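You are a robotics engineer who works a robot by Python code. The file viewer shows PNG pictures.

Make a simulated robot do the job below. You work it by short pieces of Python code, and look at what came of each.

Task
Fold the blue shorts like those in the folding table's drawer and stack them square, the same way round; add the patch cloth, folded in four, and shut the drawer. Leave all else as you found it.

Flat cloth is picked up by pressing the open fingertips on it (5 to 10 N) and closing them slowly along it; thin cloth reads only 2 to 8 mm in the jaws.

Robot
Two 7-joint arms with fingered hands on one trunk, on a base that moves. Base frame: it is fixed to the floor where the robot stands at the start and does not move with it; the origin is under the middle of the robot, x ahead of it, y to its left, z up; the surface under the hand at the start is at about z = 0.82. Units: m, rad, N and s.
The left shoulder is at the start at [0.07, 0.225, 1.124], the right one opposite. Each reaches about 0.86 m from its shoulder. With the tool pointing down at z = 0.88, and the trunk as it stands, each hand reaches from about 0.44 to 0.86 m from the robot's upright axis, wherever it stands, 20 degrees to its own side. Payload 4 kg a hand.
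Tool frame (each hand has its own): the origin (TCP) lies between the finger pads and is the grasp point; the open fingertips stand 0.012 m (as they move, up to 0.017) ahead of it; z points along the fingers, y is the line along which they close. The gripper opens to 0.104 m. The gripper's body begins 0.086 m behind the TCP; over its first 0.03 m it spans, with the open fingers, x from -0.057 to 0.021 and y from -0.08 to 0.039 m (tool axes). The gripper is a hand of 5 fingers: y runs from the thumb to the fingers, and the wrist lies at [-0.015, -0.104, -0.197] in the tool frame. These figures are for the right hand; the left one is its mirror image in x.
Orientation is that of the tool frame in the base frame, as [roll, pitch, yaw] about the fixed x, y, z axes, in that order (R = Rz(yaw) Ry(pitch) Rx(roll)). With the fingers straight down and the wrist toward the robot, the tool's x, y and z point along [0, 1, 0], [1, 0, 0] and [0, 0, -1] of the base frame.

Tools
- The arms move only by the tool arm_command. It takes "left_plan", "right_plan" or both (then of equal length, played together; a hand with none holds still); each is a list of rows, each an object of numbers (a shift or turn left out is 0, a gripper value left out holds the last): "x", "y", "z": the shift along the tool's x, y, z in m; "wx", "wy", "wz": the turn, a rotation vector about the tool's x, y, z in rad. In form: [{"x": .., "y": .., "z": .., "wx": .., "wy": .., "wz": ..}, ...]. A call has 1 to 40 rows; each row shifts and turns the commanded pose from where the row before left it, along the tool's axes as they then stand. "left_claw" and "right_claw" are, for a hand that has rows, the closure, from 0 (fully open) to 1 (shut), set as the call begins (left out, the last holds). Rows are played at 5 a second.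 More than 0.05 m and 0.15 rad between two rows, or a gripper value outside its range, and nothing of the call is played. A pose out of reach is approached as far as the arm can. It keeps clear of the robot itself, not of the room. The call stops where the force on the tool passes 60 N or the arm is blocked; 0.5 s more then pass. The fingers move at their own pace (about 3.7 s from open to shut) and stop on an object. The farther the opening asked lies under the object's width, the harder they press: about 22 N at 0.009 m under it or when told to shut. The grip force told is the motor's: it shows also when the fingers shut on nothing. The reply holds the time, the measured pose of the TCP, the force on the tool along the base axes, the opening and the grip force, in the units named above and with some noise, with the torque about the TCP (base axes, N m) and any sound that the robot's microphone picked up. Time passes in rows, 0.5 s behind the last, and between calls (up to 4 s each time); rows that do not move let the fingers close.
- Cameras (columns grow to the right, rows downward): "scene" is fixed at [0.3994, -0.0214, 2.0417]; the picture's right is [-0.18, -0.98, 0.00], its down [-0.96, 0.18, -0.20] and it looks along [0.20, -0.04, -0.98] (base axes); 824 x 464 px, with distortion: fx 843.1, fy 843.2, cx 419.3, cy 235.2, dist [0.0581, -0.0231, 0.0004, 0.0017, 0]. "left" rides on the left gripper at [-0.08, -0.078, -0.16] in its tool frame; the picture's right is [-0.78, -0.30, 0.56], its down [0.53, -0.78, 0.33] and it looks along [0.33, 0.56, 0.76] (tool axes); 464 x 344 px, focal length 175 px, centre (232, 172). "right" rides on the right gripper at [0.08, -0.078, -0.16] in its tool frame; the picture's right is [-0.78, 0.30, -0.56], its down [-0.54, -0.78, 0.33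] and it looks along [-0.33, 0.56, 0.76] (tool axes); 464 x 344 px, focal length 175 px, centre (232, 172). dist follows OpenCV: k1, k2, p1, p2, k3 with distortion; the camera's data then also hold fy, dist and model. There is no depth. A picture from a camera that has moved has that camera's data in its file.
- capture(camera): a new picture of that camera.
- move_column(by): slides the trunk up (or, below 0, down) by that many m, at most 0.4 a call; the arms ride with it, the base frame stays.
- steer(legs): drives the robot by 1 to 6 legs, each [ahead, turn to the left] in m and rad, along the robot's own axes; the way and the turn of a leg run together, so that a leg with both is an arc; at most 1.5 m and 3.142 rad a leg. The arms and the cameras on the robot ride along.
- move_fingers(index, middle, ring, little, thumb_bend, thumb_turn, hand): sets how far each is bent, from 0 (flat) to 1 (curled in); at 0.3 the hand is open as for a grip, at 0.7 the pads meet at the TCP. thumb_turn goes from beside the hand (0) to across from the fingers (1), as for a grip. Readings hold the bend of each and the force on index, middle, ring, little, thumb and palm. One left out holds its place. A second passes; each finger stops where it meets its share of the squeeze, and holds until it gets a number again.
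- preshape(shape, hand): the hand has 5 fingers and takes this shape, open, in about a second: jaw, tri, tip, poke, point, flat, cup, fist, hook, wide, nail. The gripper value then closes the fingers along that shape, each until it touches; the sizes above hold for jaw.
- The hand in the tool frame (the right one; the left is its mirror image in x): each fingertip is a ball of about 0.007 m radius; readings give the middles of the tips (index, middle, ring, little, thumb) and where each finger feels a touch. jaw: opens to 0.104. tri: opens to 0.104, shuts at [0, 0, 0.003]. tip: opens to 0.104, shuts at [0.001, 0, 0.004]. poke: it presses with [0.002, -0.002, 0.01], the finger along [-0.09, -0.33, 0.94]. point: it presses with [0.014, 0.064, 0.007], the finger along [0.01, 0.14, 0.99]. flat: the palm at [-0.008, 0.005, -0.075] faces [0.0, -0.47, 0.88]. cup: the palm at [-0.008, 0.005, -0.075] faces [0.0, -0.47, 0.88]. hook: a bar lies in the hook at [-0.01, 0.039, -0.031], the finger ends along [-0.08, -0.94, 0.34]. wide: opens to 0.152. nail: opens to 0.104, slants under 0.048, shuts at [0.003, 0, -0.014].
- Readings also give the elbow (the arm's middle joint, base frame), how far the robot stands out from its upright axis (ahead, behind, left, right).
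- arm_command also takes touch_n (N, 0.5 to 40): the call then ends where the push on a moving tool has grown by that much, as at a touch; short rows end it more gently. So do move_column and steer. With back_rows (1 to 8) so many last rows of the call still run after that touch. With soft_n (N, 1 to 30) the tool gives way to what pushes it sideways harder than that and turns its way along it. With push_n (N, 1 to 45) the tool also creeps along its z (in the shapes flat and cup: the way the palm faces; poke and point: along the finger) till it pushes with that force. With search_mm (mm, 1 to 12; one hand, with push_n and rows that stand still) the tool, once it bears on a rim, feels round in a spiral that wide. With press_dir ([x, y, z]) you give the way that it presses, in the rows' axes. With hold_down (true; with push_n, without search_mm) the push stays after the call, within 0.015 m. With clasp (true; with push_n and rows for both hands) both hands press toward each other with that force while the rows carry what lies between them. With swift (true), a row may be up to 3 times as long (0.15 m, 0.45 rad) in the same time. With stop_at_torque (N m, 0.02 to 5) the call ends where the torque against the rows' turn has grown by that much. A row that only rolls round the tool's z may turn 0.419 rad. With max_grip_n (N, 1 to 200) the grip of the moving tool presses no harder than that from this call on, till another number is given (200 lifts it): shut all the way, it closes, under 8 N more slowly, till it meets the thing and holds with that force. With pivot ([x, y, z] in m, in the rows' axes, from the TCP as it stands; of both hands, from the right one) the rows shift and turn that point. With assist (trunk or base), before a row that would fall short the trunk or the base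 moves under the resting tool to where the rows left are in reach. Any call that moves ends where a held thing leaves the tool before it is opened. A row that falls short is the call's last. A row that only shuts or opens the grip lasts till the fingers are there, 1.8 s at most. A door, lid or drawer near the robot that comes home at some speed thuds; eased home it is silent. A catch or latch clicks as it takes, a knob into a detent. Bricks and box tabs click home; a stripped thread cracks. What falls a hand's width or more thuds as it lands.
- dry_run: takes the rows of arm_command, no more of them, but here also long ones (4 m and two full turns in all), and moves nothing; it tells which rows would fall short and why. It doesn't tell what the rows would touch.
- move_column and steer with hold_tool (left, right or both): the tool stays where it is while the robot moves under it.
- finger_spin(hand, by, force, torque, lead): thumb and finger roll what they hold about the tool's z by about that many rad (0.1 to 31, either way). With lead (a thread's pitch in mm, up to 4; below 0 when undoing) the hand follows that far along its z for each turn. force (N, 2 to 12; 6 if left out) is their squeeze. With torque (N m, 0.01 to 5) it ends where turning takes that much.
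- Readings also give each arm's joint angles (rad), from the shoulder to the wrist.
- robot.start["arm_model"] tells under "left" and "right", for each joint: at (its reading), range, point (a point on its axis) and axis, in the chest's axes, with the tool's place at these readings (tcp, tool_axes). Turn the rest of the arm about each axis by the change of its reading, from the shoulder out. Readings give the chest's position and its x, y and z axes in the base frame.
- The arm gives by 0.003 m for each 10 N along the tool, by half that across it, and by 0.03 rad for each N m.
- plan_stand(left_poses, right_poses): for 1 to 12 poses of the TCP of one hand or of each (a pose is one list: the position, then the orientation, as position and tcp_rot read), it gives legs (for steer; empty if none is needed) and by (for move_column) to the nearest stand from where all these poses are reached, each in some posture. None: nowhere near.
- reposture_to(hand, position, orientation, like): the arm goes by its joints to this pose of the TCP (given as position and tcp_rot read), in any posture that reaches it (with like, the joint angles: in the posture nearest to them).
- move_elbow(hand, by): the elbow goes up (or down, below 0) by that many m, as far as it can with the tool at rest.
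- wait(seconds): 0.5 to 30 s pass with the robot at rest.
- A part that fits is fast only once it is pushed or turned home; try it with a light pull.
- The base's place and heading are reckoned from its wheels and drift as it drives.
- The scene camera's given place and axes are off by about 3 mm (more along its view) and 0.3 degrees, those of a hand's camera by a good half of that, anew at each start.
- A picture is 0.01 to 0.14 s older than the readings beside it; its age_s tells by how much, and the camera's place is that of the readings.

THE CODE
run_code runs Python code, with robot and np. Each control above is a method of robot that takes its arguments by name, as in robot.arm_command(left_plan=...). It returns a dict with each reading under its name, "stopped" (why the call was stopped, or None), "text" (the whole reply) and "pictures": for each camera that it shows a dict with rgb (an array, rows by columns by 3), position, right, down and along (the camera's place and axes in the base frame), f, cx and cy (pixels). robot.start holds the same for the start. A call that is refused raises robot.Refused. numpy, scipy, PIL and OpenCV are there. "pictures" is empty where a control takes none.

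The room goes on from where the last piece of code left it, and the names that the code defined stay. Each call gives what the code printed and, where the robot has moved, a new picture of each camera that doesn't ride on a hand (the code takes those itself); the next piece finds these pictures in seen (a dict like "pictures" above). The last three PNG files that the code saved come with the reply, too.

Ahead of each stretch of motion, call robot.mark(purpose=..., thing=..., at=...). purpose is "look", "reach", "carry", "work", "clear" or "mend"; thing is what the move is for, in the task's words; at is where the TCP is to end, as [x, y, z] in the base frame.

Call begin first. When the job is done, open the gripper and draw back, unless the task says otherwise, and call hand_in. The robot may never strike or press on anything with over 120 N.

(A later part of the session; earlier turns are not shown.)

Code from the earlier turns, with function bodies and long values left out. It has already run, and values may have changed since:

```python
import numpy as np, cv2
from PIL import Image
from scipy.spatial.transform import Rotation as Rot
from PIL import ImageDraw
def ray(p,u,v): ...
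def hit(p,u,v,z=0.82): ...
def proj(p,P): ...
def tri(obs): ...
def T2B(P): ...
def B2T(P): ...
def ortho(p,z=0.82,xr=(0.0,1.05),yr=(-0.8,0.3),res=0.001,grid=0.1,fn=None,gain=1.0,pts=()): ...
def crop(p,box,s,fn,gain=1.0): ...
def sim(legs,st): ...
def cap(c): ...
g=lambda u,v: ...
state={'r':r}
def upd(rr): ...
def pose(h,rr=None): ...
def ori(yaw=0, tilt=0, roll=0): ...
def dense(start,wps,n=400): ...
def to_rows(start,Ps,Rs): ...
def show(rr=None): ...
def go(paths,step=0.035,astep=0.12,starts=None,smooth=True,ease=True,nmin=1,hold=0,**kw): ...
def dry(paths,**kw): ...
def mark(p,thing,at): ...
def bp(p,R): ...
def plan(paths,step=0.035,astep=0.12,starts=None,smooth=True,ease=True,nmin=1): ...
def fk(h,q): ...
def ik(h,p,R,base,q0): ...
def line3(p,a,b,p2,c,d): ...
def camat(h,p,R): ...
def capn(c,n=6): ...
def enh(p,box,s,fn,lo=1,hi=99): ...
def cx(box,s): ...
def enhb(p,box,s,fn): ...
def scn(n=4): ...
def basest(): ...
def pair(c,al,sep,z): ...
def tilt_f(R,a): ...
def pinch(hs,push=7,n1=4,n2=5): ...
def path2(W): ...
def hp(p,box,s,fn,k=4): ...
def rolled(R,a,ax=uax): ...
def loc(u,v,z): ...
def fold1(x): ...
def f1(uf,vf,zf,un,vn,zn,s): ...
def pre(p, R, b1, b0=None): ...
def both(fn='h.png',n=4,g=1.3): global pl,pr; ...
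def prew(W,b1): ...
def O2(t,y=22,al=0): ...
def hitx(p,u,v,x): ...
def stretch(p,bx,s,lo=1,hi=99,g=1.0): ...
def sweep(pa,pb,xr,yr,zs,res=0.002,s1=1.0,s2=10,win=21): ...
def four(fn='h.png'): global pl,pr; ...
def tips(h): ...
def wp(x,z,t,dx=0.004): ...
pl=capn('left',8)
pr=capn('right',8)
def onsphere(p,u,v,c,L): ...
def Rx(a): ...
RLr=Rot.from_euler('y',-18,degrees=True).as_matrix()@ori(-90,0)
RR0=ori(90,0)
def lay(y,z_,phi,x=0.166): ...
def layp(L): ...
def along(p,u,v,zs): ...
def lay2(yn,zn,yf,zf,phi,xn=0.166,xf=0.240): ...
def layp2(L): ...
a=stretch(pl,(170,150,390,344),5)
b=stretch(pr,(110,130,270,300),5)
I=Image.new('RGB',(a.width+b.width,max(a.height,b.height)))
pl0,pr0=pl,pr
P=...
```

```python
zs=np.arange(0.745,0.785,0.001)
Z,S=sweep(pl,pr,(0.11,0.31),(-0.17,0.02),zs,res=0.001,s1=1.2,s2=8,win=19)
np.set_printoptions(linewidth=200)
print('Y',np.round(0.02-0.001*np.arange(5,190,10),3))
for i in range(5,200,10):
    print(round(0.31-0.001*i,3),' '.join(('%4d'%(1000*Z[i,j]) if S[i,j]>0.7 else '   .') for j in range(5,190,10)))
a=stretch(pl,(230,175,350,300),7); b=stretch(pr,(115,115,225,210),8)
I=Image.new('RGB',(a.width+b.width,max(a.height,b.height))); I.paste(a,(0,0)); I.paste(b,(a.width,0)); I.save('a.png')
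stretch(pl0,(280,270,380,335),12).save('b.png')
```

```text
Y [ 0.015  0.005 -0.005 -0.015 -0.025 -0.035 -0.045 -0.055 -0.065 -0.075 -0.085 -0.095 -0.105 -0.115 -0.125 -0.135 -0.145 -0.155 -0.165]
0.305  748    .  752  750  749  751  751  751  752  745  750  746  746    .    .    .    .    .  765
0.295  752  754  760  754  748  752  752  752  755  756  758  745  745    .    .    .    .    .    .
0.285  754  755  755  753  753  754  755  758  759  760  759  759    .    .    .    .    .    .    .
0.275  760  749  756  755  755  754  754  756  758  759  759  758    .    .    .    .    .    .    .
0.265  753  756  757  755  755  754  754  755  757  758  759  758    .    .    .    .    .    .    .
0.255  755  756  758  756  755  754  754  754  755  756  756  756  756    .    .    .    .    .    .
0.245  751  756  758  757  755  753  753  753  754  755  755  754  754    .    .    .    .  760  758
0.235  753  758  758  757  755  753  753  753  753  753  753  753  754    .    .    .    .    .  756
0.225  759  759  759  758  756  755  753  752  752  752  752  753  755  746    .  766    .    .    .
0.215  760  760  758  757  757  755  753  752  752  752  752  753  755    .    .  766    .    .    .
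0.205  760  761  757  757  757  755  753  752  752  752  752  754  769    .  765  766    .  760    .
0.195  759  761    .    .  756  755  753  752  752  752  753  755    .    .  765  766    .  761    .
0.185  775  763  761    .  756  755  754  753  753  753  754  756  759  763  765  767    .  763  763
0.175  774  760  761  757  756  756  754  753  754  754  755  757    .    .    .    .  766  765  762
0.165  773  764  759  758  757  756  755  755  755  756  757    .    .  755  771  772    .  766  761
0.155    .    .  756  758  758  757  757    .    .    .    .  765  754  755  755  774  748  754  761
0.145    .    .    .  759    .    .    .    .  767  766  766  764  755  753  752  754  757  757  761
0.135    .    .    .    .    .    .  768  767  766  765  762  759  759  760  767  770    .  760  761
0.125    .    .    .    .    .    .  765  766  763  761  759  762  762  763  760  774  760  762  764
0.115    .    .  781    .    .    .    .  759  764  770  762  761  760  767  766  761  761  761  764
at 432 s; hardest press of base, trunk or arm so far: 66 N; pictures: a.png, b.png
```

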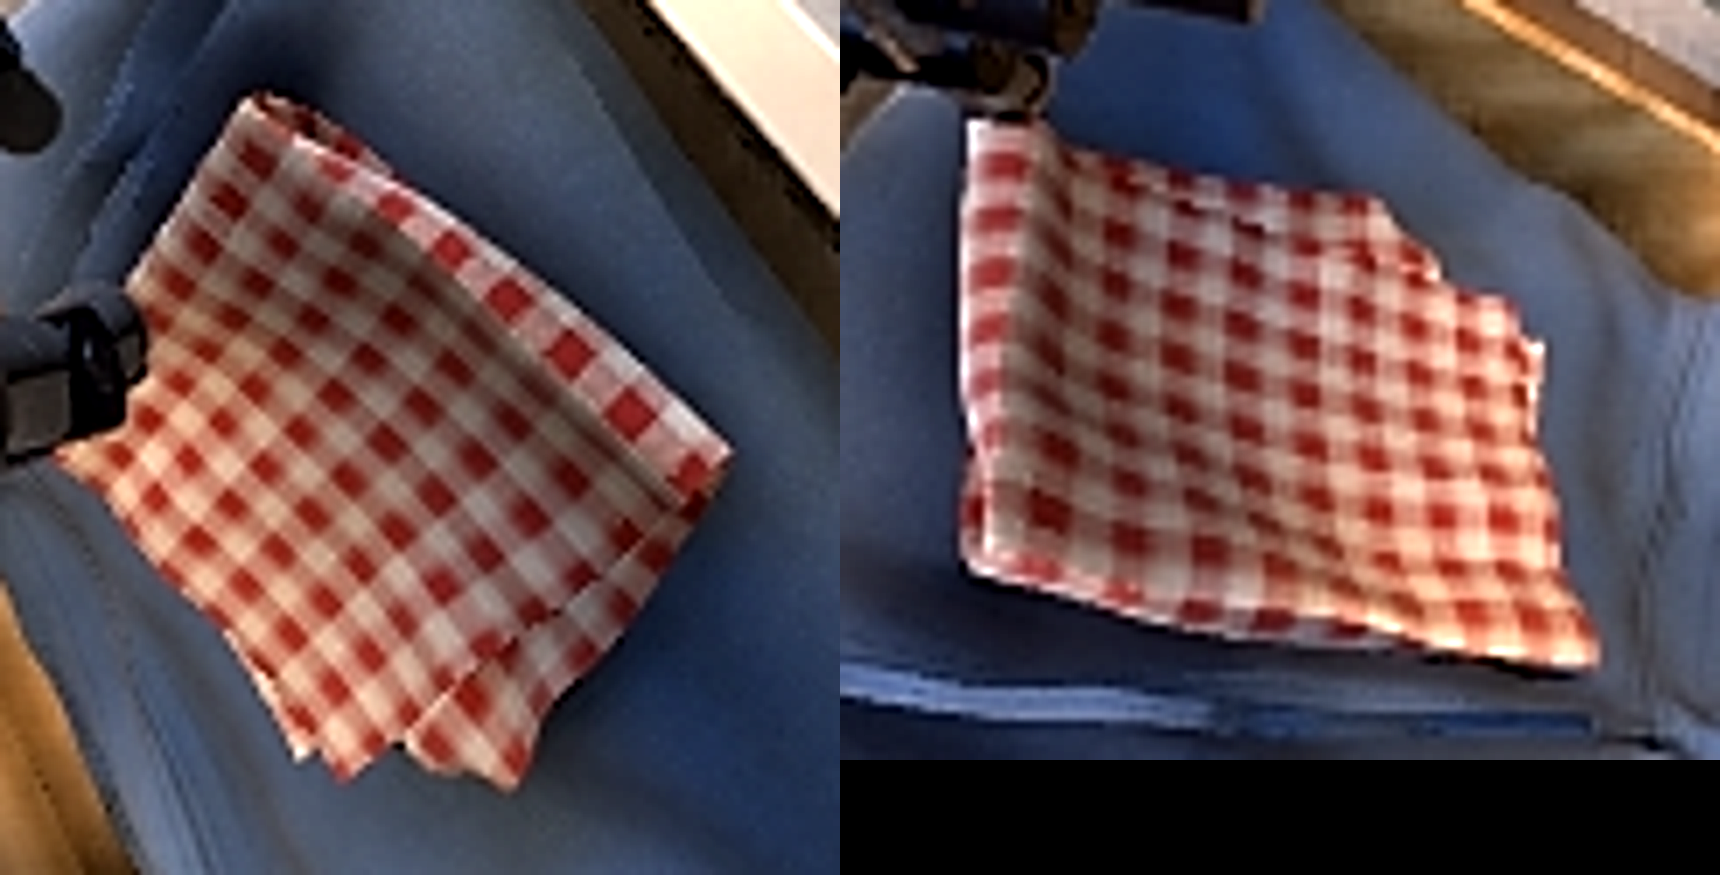

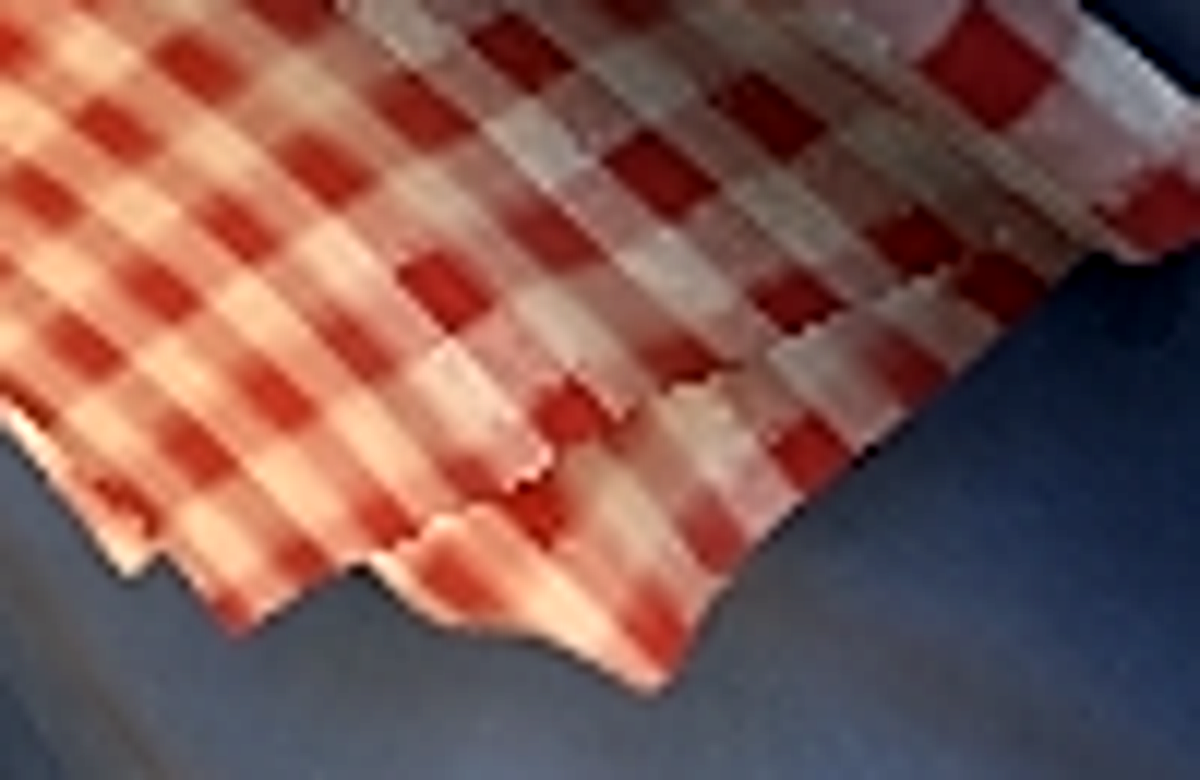

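```python
c=cx((230,175),7); d=cx((115,115),8)
for nm,a_,b_ in [('inner',(510,790),(1380-840,200)),('outer',(345,780),(1505-840,298)),('bottom',(300,758),(1543-840,343))]:
    X,e=tri([(pl,*c(*a_)),(pr,*d(*b_))]); print(nm,B2T(X).round(4),e)
pl1,pr1=pl,pr
mark('mend','patch cloth',[0.208,-0.004,0.80])
r=upd(robot.preshape(shape='poke',hand='left'))
p,R=pose('left'); print(((tips('left')-p)@R).round(4))
Rk=ori(-20,12)
P={'left':[(np.array([0.185,-0.04,0.86]),Rot.from_matrix(np.array([R,Rk])).mean([0.25,0.75]).as_matrix()),(np.array([0.208,-0.004,0.805]),Rk)]}
dry(P,step=0.025,astep=0.12)
q,ep,er,pts=ik('left',[0.208,-0.004,0.76],Rk,basest(),np.array(state['r']['left_joint angles'])); print(q.round(2),ep,er,pts.round(2))
```

```text
inner [0.214  0.0034 0.761 ] [0. 0.]
outer [ 0.2557 -0.009   0.7602] [0.0005 0.0005]
bottom [ 0.2705 -0.0151  0.7557] [0.0002 0.0002]
[[-0.0022  0.0032  0.0034]
 [ 0.0086 -0.0028 -0.0445]
 [ 0.0245 -0.0071 -0.0488]
 [ 0.0376 -0.0074 -0.0566]
 [-0.013   0.0008 -0.0364]]
rows 13
every row is in reach
left fingertips at the last pose, as now bent (base frame): [[0.203, 0.061, 0.802], [0.187, 0.073, 0.848], [0.182, 0.089, 0.852], [0.179, 0.102, 0.859], [0.191, 0.052, 0.84]]
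[ 0.44  0.66 -0.82  1.81  0.4  -0.84  0.48] 2.1062170883498404e-05 0.0012339513624946127 [[-0.27 -0.02  1.17]
 [-0.28  0.05  1.17]
 [-0.25  0.11  1.1 ]
 [-0.17  0.25  0.93]
 [-0.08  0.19  0.92]
 [ 0.08  0.06  0.93]
 [ 0.12  0.04  0.9 ]]
at 434 s; hardest press of base, trunk or arm so far: 66 N; pictures: scene
```

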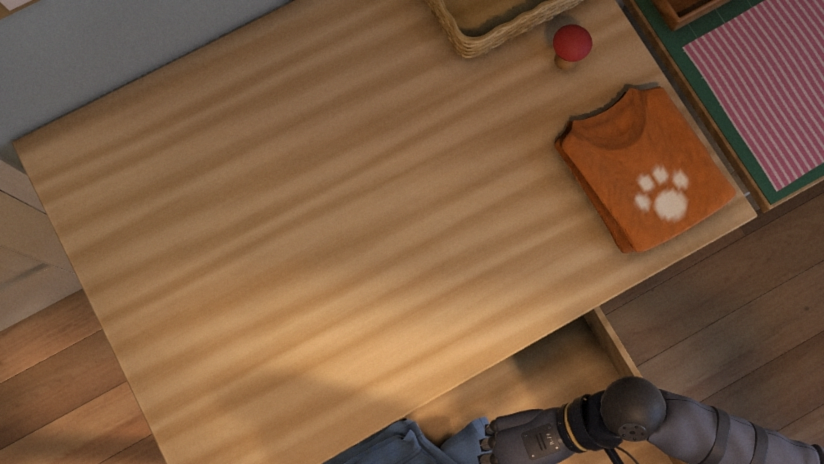

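```python
Rk=ori(-25,12); tipoff=np.array([-0.0022,0.0032,0.0034])
def tk(x,y,z_,R=None):
    R=Rk if R is None else R
    return (np.array([x,y,z_])-R@tipoff,R)
p,R=pose('left')
P={'left':[(np.array([0.185,-0.04,0.85]),Rot.from_matrix(np.array([R,Rk])).mean([0.25,0.75]).as_matrix()),tk(0.208,-0.006,0.785)]}
mark('mend','patch cloth',[0.208,-0.006,0.787])
r=go(P,step=0.025,astep=0.13)
both('h.png',8); print(tips('left')[0])
def mk(p,P3,box,s):
    im=stretch(p,box,s); d_=ImageDraw.Draw(im)
    for q in P3:
        u,v=proj(p,T2B(np.array(q))); u=(u-box[0]+.5)*s; v=(v-box[1]+.5)*s; d_.ellipse([u-4,v-4,u+4,v+4],outline=(0,255,0),width=2)
    return im
t=tips('left')[0]
a=mk(pl,[[t[0],t[1],0.759]],(150,130,340,300),5); b=mk(pr,[[t[0],t[1],0.759]],(115,105,235,210),8)
I=Image.new('RGB',(a.width+b.width,max(a.height,b.height))); I.paste(a,(0,0)); I.paste(b,(a.width,0)); I.save('a.png')
```

```text
t 436.6 stopped: None
left [ 0.206  -0.0018  0.7866] y [ 0.89 -0.41  0.21] z [ 0.19 -0.09 -0.98] F [-0.1  1.  -1.5] w 0.0 grip 0.0 ff [0.1, 0.0, 0.0, 0.0, 0.0, 0.1] q [ 0.67  0.79 -1.08  1.84  0.52 -0.75  0.58] elb [-0.14  0.29  0.98]
right [ 0.2599 -0.2098  0.8855] y [0.17 0.95 0.26] z [ 0.    0.27 -0.96] F [ 0.9 -0.3  0. ] w 0.0232 grip 0.0 ff [0.1, 0.0, 0.1, 0.1, 0.0, 0.0] q [ 0.96  0.62 -0.97  1.42  1.71 -1.04 -0.82] elb [ 0.01 -0.55  1.02]
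base [-0.329 -0.181] 4.8 chest z 1.1693
left joints allow a turn about the tool's z of : [3.491, -2.094]
hardest press of base, trunk or arm so far : 66 N
stops so far : 1
[ 0.207  -0.0038  0.7837]
at 437 s; hardest press of base, trunk or arm so far: 66 N; pictures: scene, h.png, a.png
```

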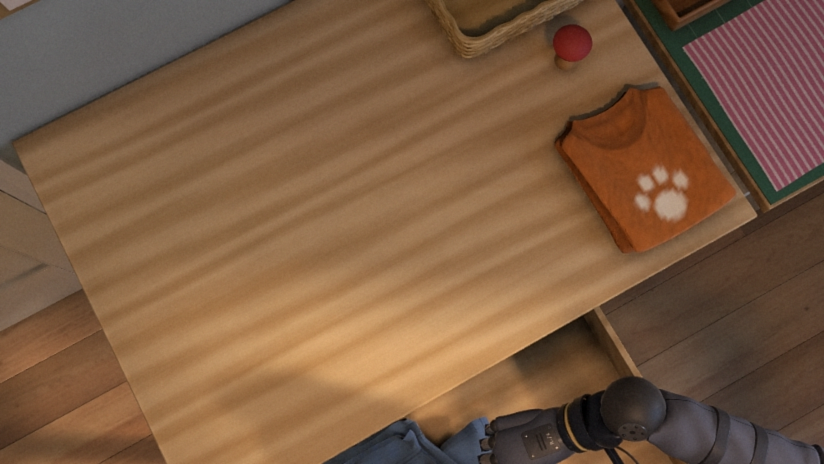

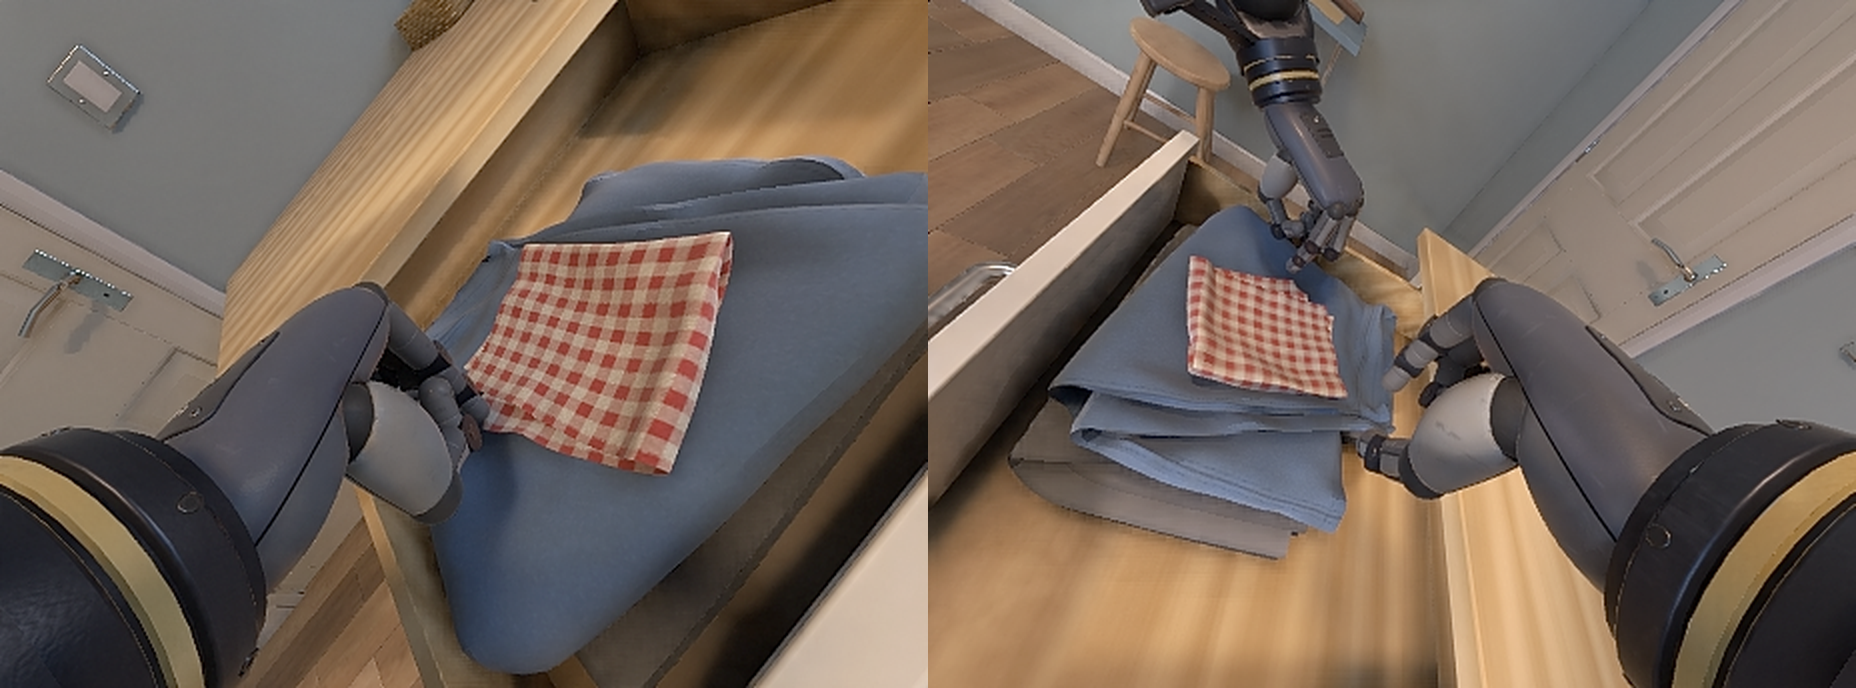

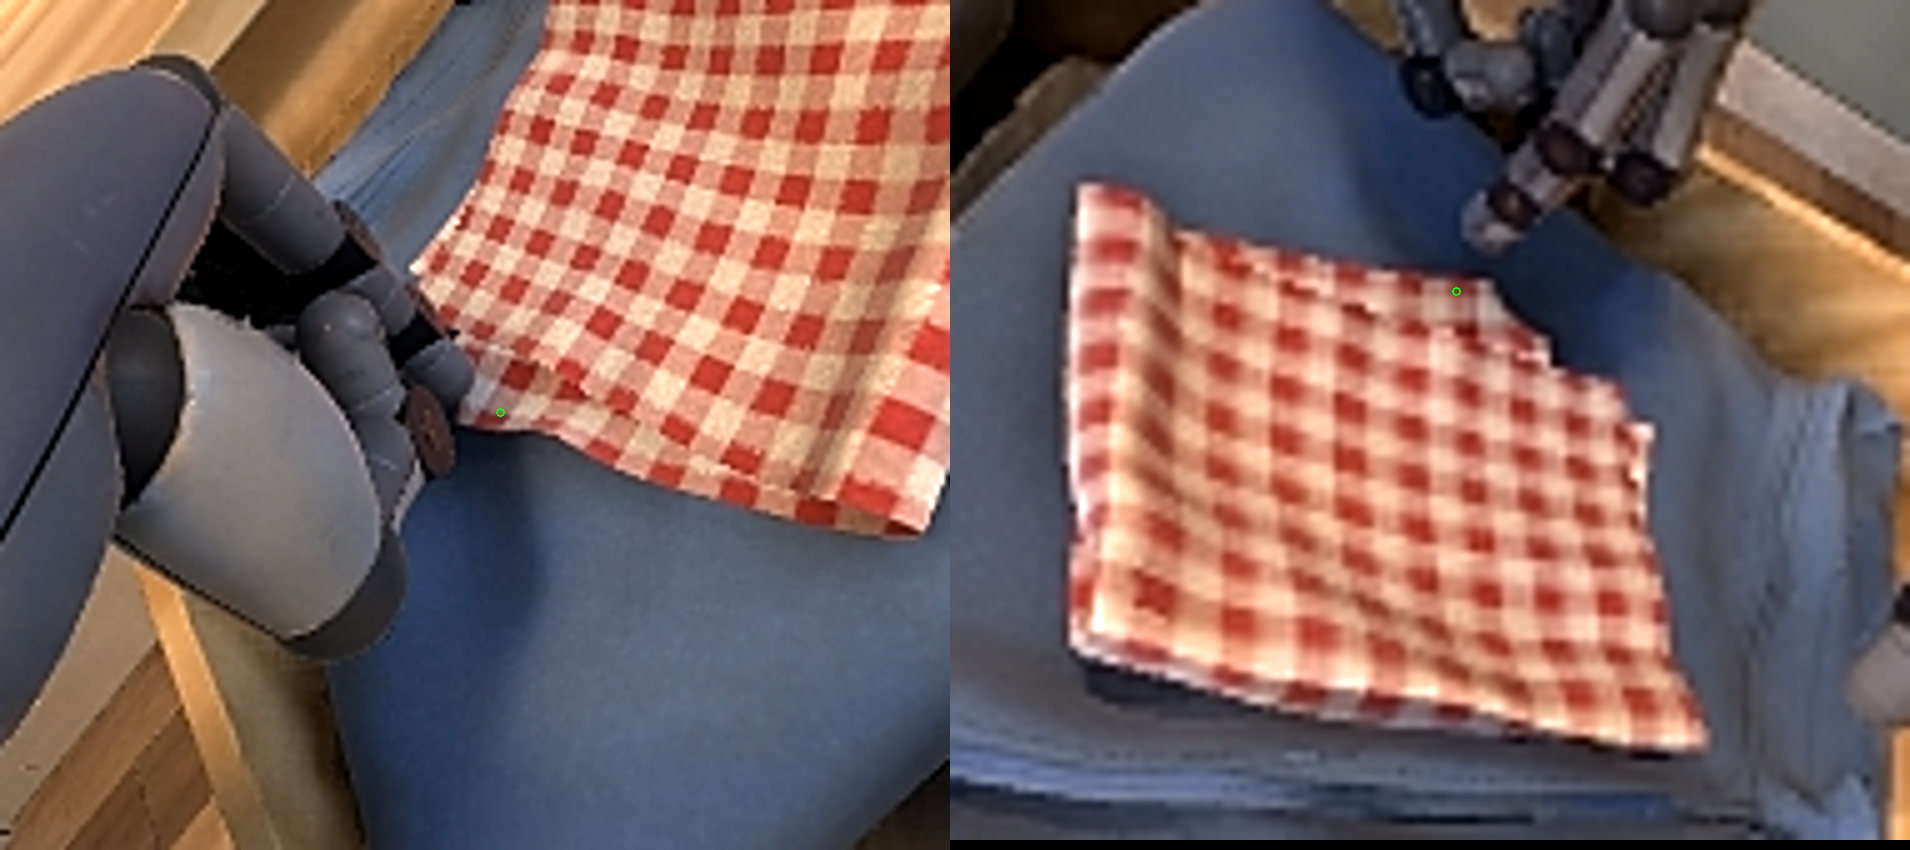

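```python
mark('mend','patch cloth',[0.225,-0.006,0.76])
P={'left':[tk(0.208,-0.0065,0.765),tk(0.210,-0.0065,0.757),tk(0.225,-0.0065,0.756)]}
r=go(P,step=0.005,astep=0.13)
both('h.png',8); print(tips('left')[0])
def views():
    a=stretch(pl,(190,110,380,260),5); b=stretch(pr,(115,105,235,210),8)
    I=Image.new('RGB',(a.width+b.width,max(a.height,b.height))); I.paste(a,(0,0)); I.paste(b,(a.width,0)); I.save('a.png')
    A=ortho(pl,0.758,(0.08,0.37),(-0.2,0.08),0.0004,0.05,'o3.png',1.5); B=ortho(pr,0.758,(0.08,0.37),(-0.2,0.08),0.0004,0.05,'o2.png',1.5)
    a=Image.open('o3.png'); b=Image.open('o2.png'); I=Image.new('RGB',(a.width+b.width,a.height)); I.paste(a,(0,0)); I.paste(b,(a.width,0)); I.save('o.png')
    import os; os.remove('o3.png'); os.remove('o2.png')
views()
```

```text
t 438.9 stopped: None
left [ 0.2225 -0.0032  0.7598] y [ 0.89 -0.42  0.21] z [ 0.19 -0.09 -0.98] F [-1.5 -0.3 -2.5] w 0.0 grip 0.1 ff [0.0, 0.0, 0.1, 0.0, 0.1, 0.0] q [ 0.67  0.73 -1.1   1.73  0.51 -0.69  0.55] elb [-0.13  0.28  0.97]
right [ 0.2598 -0.2097  0.8854] y [0.17 0.95 0.26] z [ 0.    0.26 -0.96] F [ 0.9 -0.3  0. ] w 0.0232 grip 0.0 ff [0.0, 0.0, 0.1, 0.1, 0.1, 0.0] q [ 0.96  0.62 -0.97  1.42  1.71 -1.04 -0.82] elb [ 0.01 -0.55  1.02]
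base [-0.329 -0.181] 4.8 chest z 1.1692
left joints allow a turn about the tool's z of : [0.349, -2.269]
hardest press of base, trunk or arm so far : 66 N
stops so far : 1
[ 0.2235 -0.0052  0.7569]
at 439 s; hardest press of base, trunk or arm so far: 66 N; pictures: scene, h.png, a.png, o.png
```

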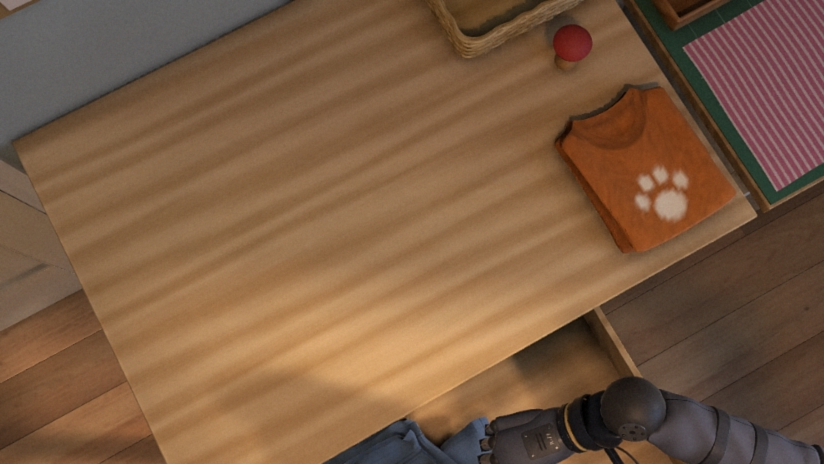

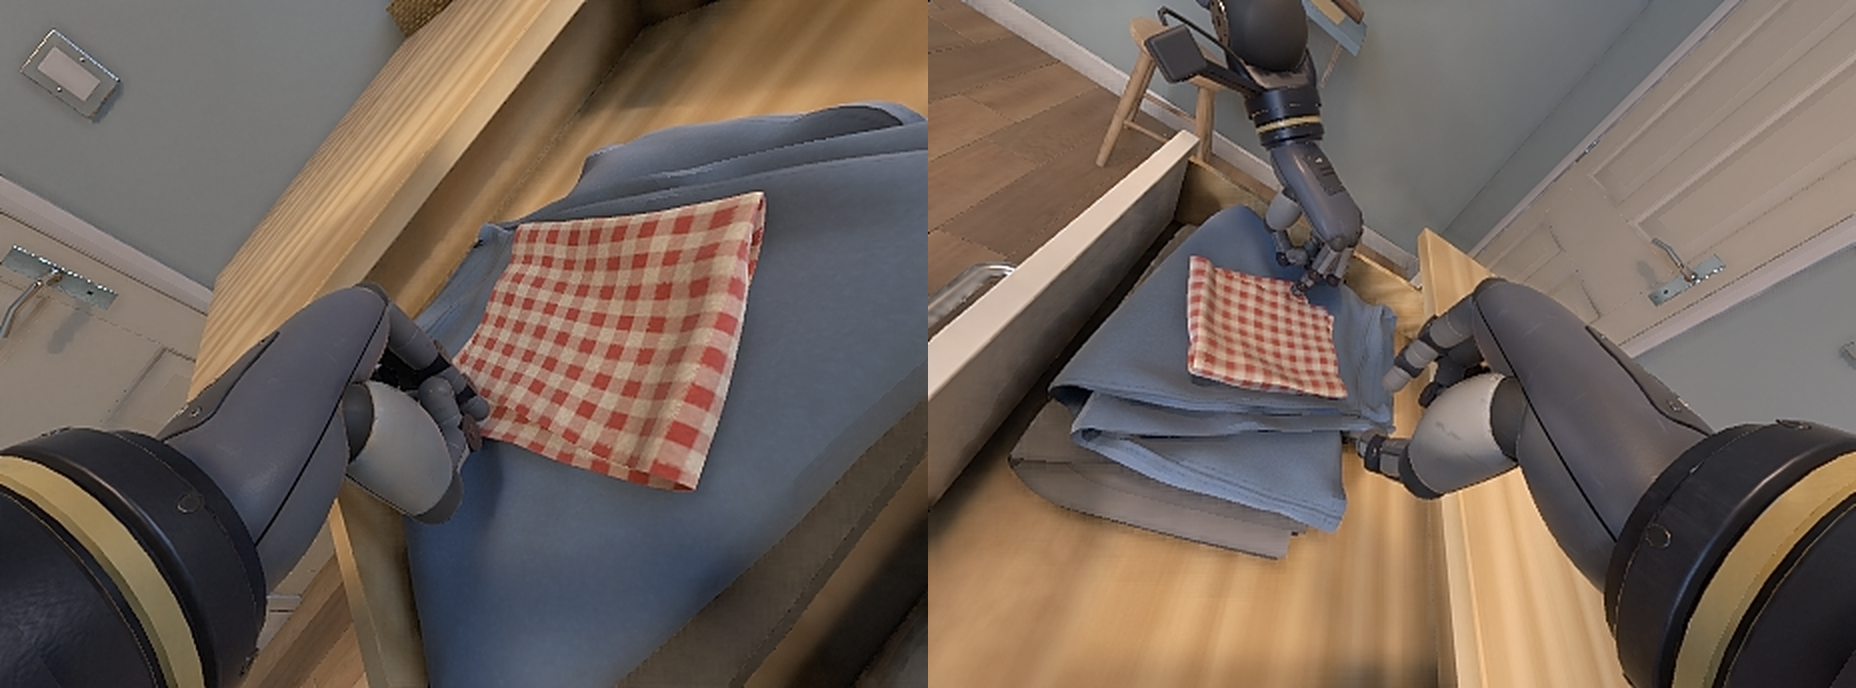

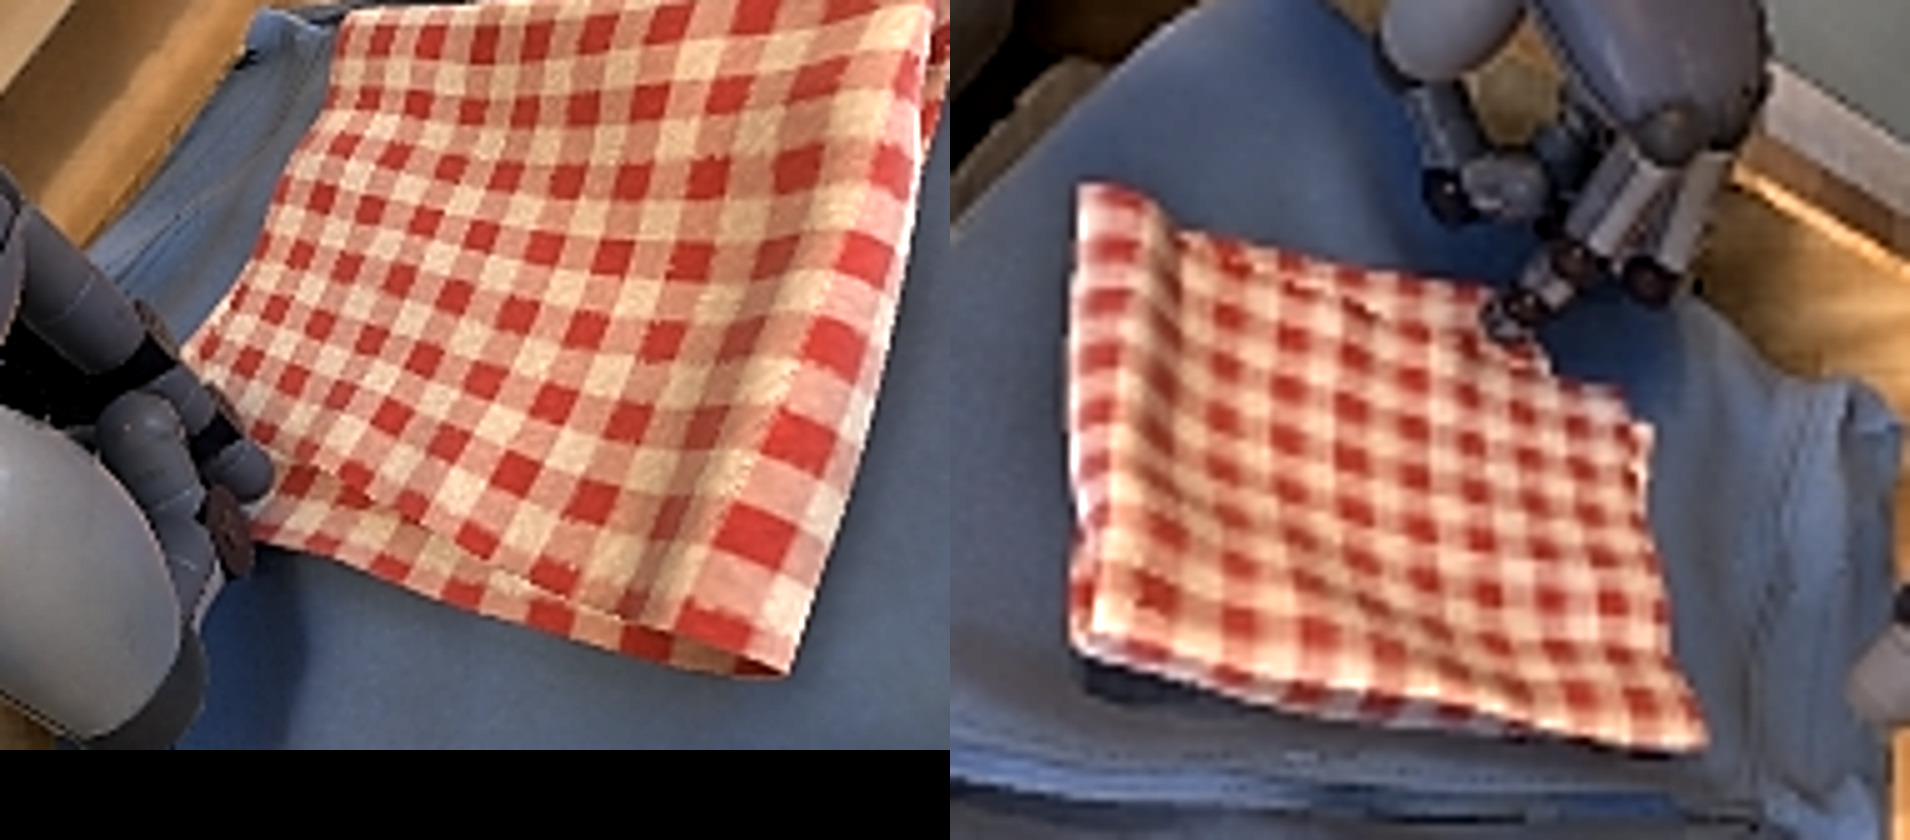

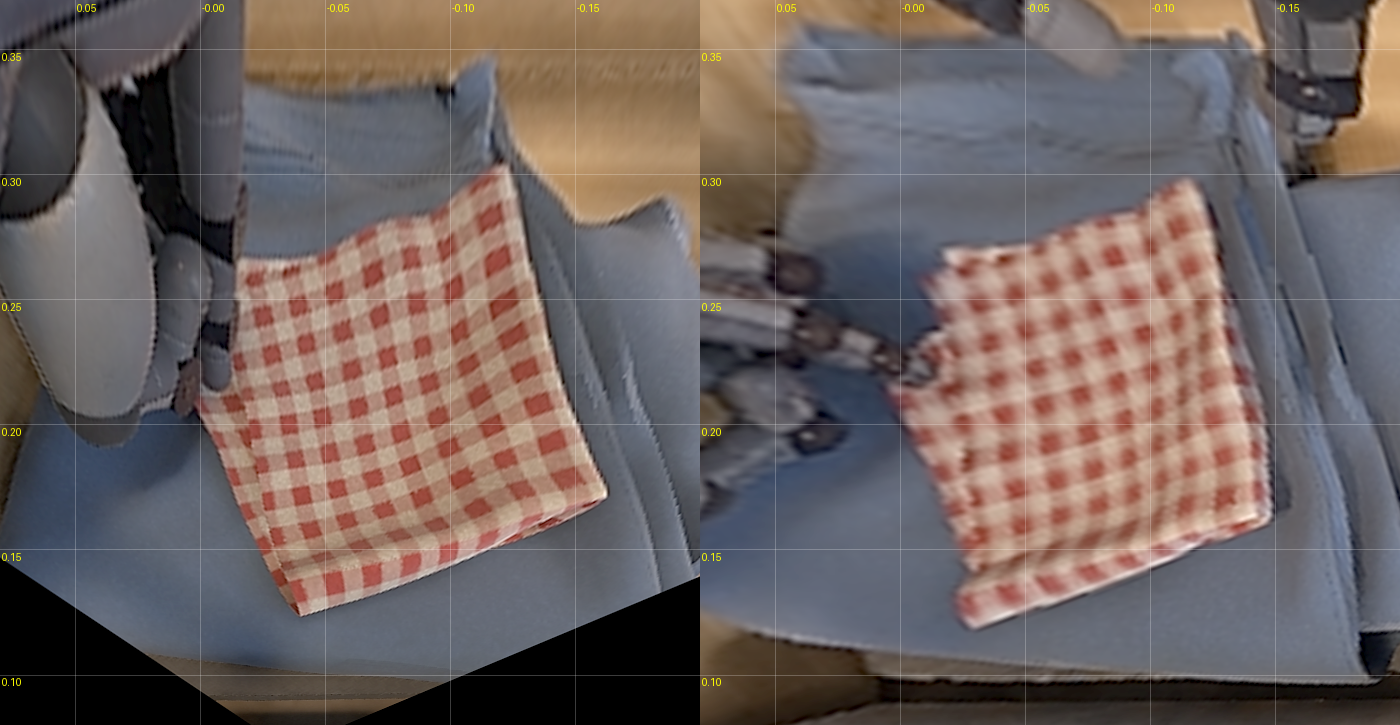

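```python
P={'left':[tk(0.222,-0.007,0.768),tk(0.208,-0.008,0.768),tk(0.206,-0.008,0.748)]}
r=go(P,step=0.009,astep=0.13,hold=2)
print(tips('left')[0])
Fz=B2T(r['left_mean force']) if 'left_mean force' in r else None
P={'left':[tk(0.221,-0.008,0.748)]}
if r['left_ft_force'][2]<3.5:
    r=go(P,step=0.005,astep=0.13)
both('h.png',8); print(tips('left')[0]); views()
```

```text
t 441.1 stopped: None
left [ 0.2035 -0.0047  0.7506] y [ 0.89 -0.41  0.21] z [ 0.19 -0.09 -0.98] F [-0.1  4.2 -0.3] w 0.0 grip 0.0 ff [0.1, 0.0, 0.0, 0.1, 0.0, 0.0] q [ 0.6   0.75 -1.08  1.77  0.44 -0.7   0.59] elb [-0.15  0.28  0.96]
right [ 0.2597 -0.2097  0.8854] y [0.17 0.95 0.26] z [ 0.    0.27 -0.96] F [ 0.8 -0.3  0. ] w 0.0232 grip 0.1 ff [0.0, 0.1, 0.1, 0.1, 0.0, 0.0] q [ 0.96  0.62 -0.97  1.42  1.71 -1.04 -0.82] elb [ 0.01 -0.55  1.02]
base [-0.329 -0.181] 4.8 chest z 1.1692
left_mean force : [-1.38, 3.89, -0.34]
right_mean force : [0.84, -0.04, -0.05]
left joints allow a turn about the tool's z of : [0.524, -2.269]
hardest press of base, trunk or arm so far : 66 N
stops so far : 1
[ 0.203  -0.0067  0.7472]
t 442.4 stopped: None
left [ 0.2186 -0.0041  0.7503] y [ 0.89 -0.42  0.21] z [ 0.19 -0.09 -0.98] F [-0.4  1.1 -3.1] w 0.0 grip 0.1 ff [0.1, 0.0, 0.0, 0.1, 0.0, 0.1] q [ 0.64  0.73 -1.09  1.71  0.5  -0.67  0.55] elb [-0.14  0.27  0.97]
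right [ 0.2597 -0.2097  0.8854] y [0.17 0.95 0.26] z [ 0.    0.26 -0.96] F [ 0.8 -0.4 -0.1] w 0.0232 grip 0.1 ff [0.1, 0.0, 0.0, 0.0, 0.1, 0.1] q [ 0.96  0.62 -0.97  1.42  1.71 -1.04 -0.82] elb [ 0.01 -0.55  1.02]
base [-0.329 -0.181] 4.8 chest z 1.1692
left joints allow a turn about the tool's z of : [0.349, -2.443]
hardest press of base, trunk or arm so far : 66 N
stops so far : 1
[ 0.2141 -0.0053  0.7477]
at 443 s; hardest press of base, trunk or arm so far: 66 N; pictures: scene, h.png, a.png, o.png
```

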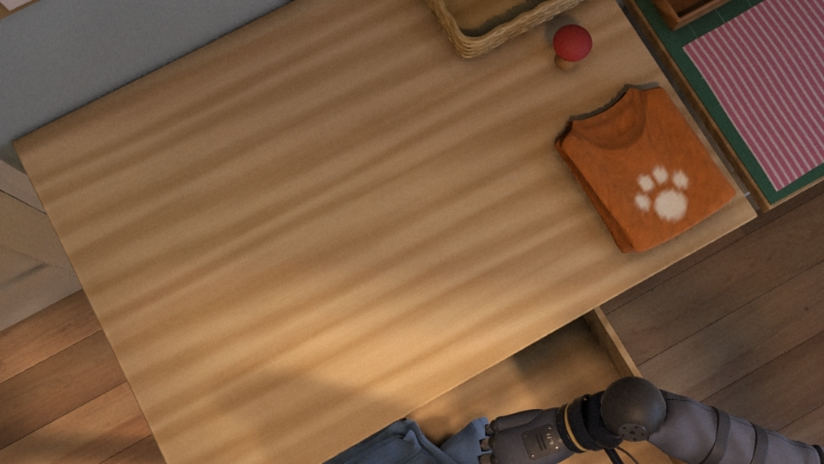

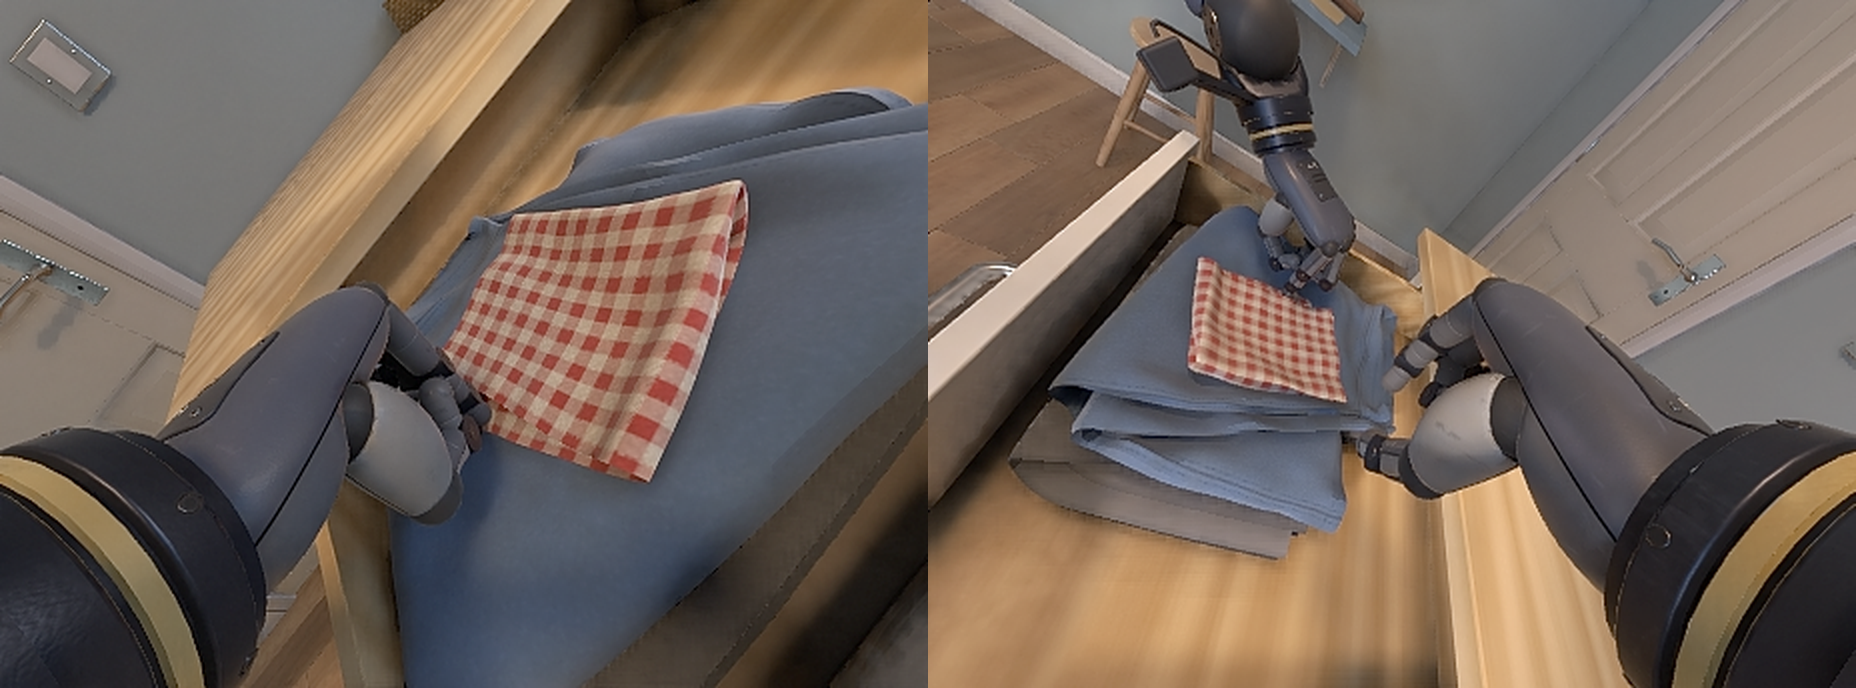

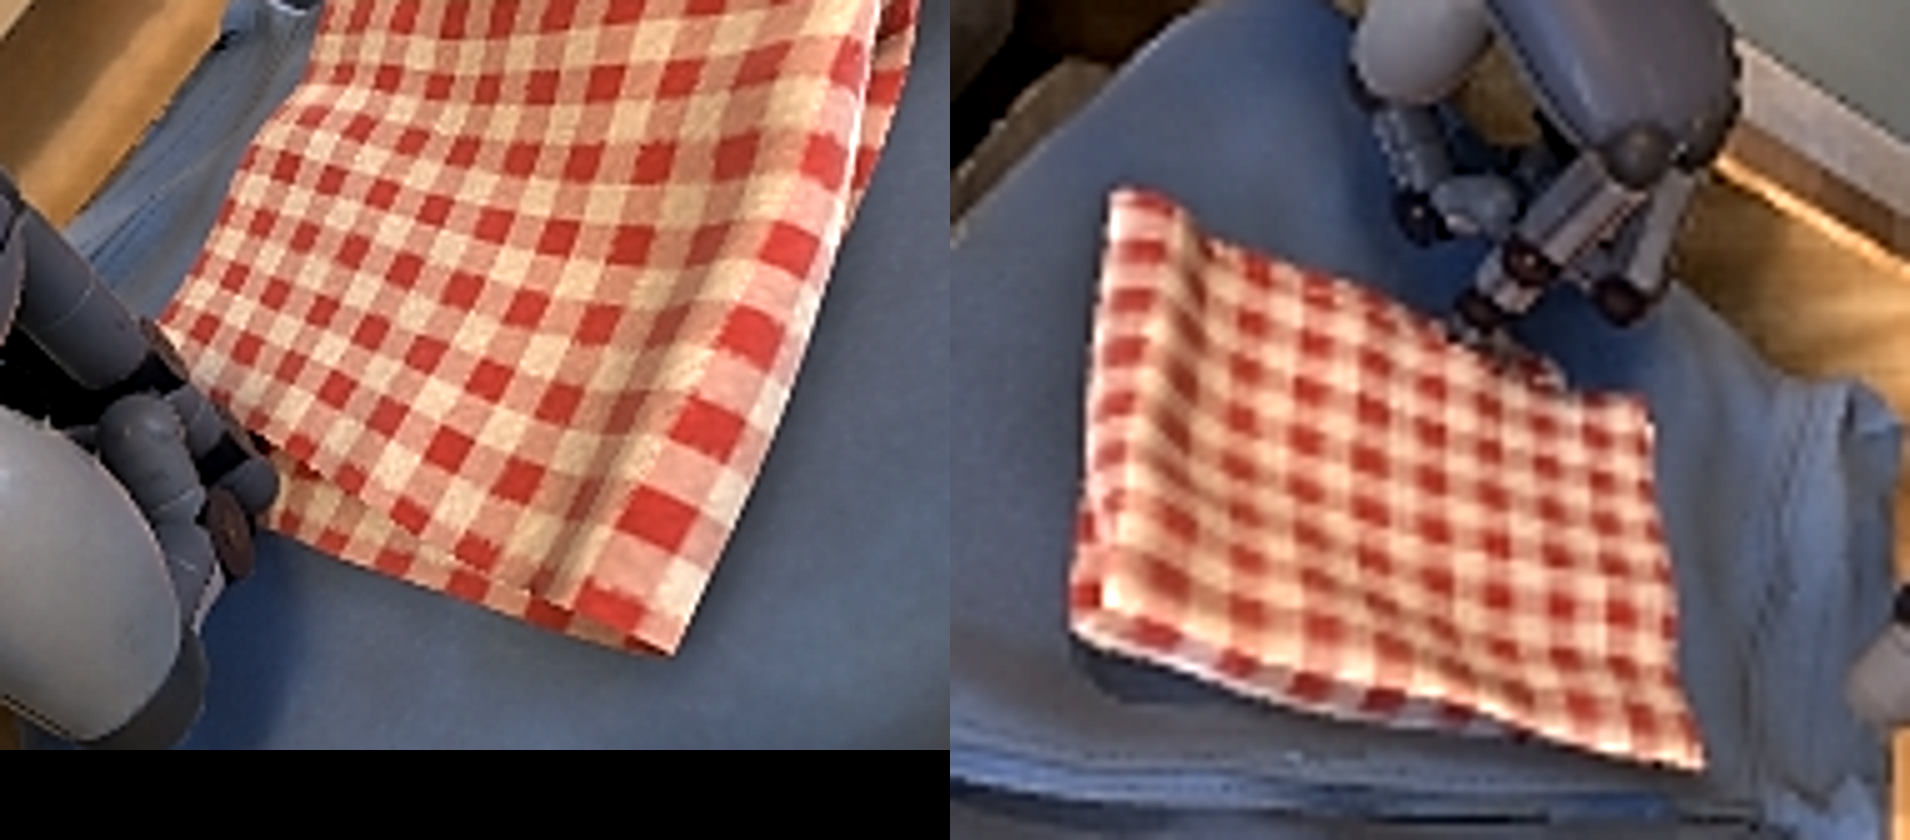

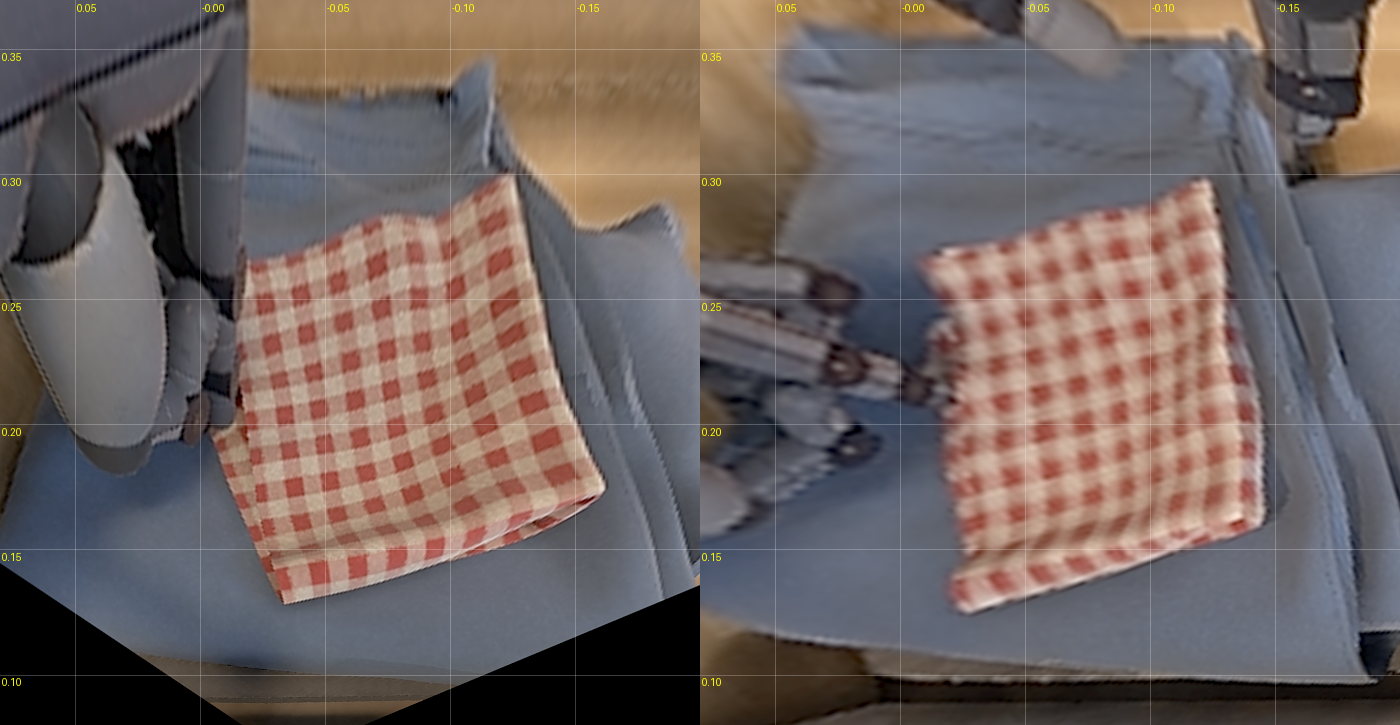

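```python
mark('mend','patch cloth',[0.243,-0.008,0.75])
P={'left':[tk(0.243,-0.009,0.7485)]}
r=go(P,step=0.005,astep=0.13)
both('h0.png',8); print(tips('left')[0]); views()
import shutil; shutil.copy('a.png','a0.png')
```

```text
t 444.4 stopped: None
left [ 0.2399 -0.0053  0.7507] y [ 0.88 -0.42  0.21] z [ 0.19 -0.08 -0.98] F [ 0.4  1.9 -2. ] w 0.0 grip 0.2 ff [0.1, 0.1, 0.0, 0.0, 0.0, 0.0] q [ 0.69  0.69 -1.11  1.64  0.54 -0.66  0.5 ] elb [-0.12  0.26  0.97]
right [ 0.2597 -0.2097  0.8855] y [0.17 0.95 0.26] z [ 0.    0.27 -0.96] F [ 0.7 -0.3 -0.1] w 0.0232 grip 0.1 ff [0.0, 0.1, 0.1, 0.0, 0.0, 0.1] q [ 0.96  0.62 -0.97  1.42  1.71 -1.04 -0.82] elb [ 0.01 -0.55  1.02]
base [-0.329 -0.181] 4.8 chest z 1.1692
left joints allow a turn about the tool's z of : [0.349, -2.793]
hardest press of base, trunk or arm so far : 66 N
stops so far : 1
[ 0.2417 -0.0085  0.7474]
at 444 s; hardest press of base, trunk or arm so far: 66 N; pictures: scene, a.png, o.png, a0.png
```

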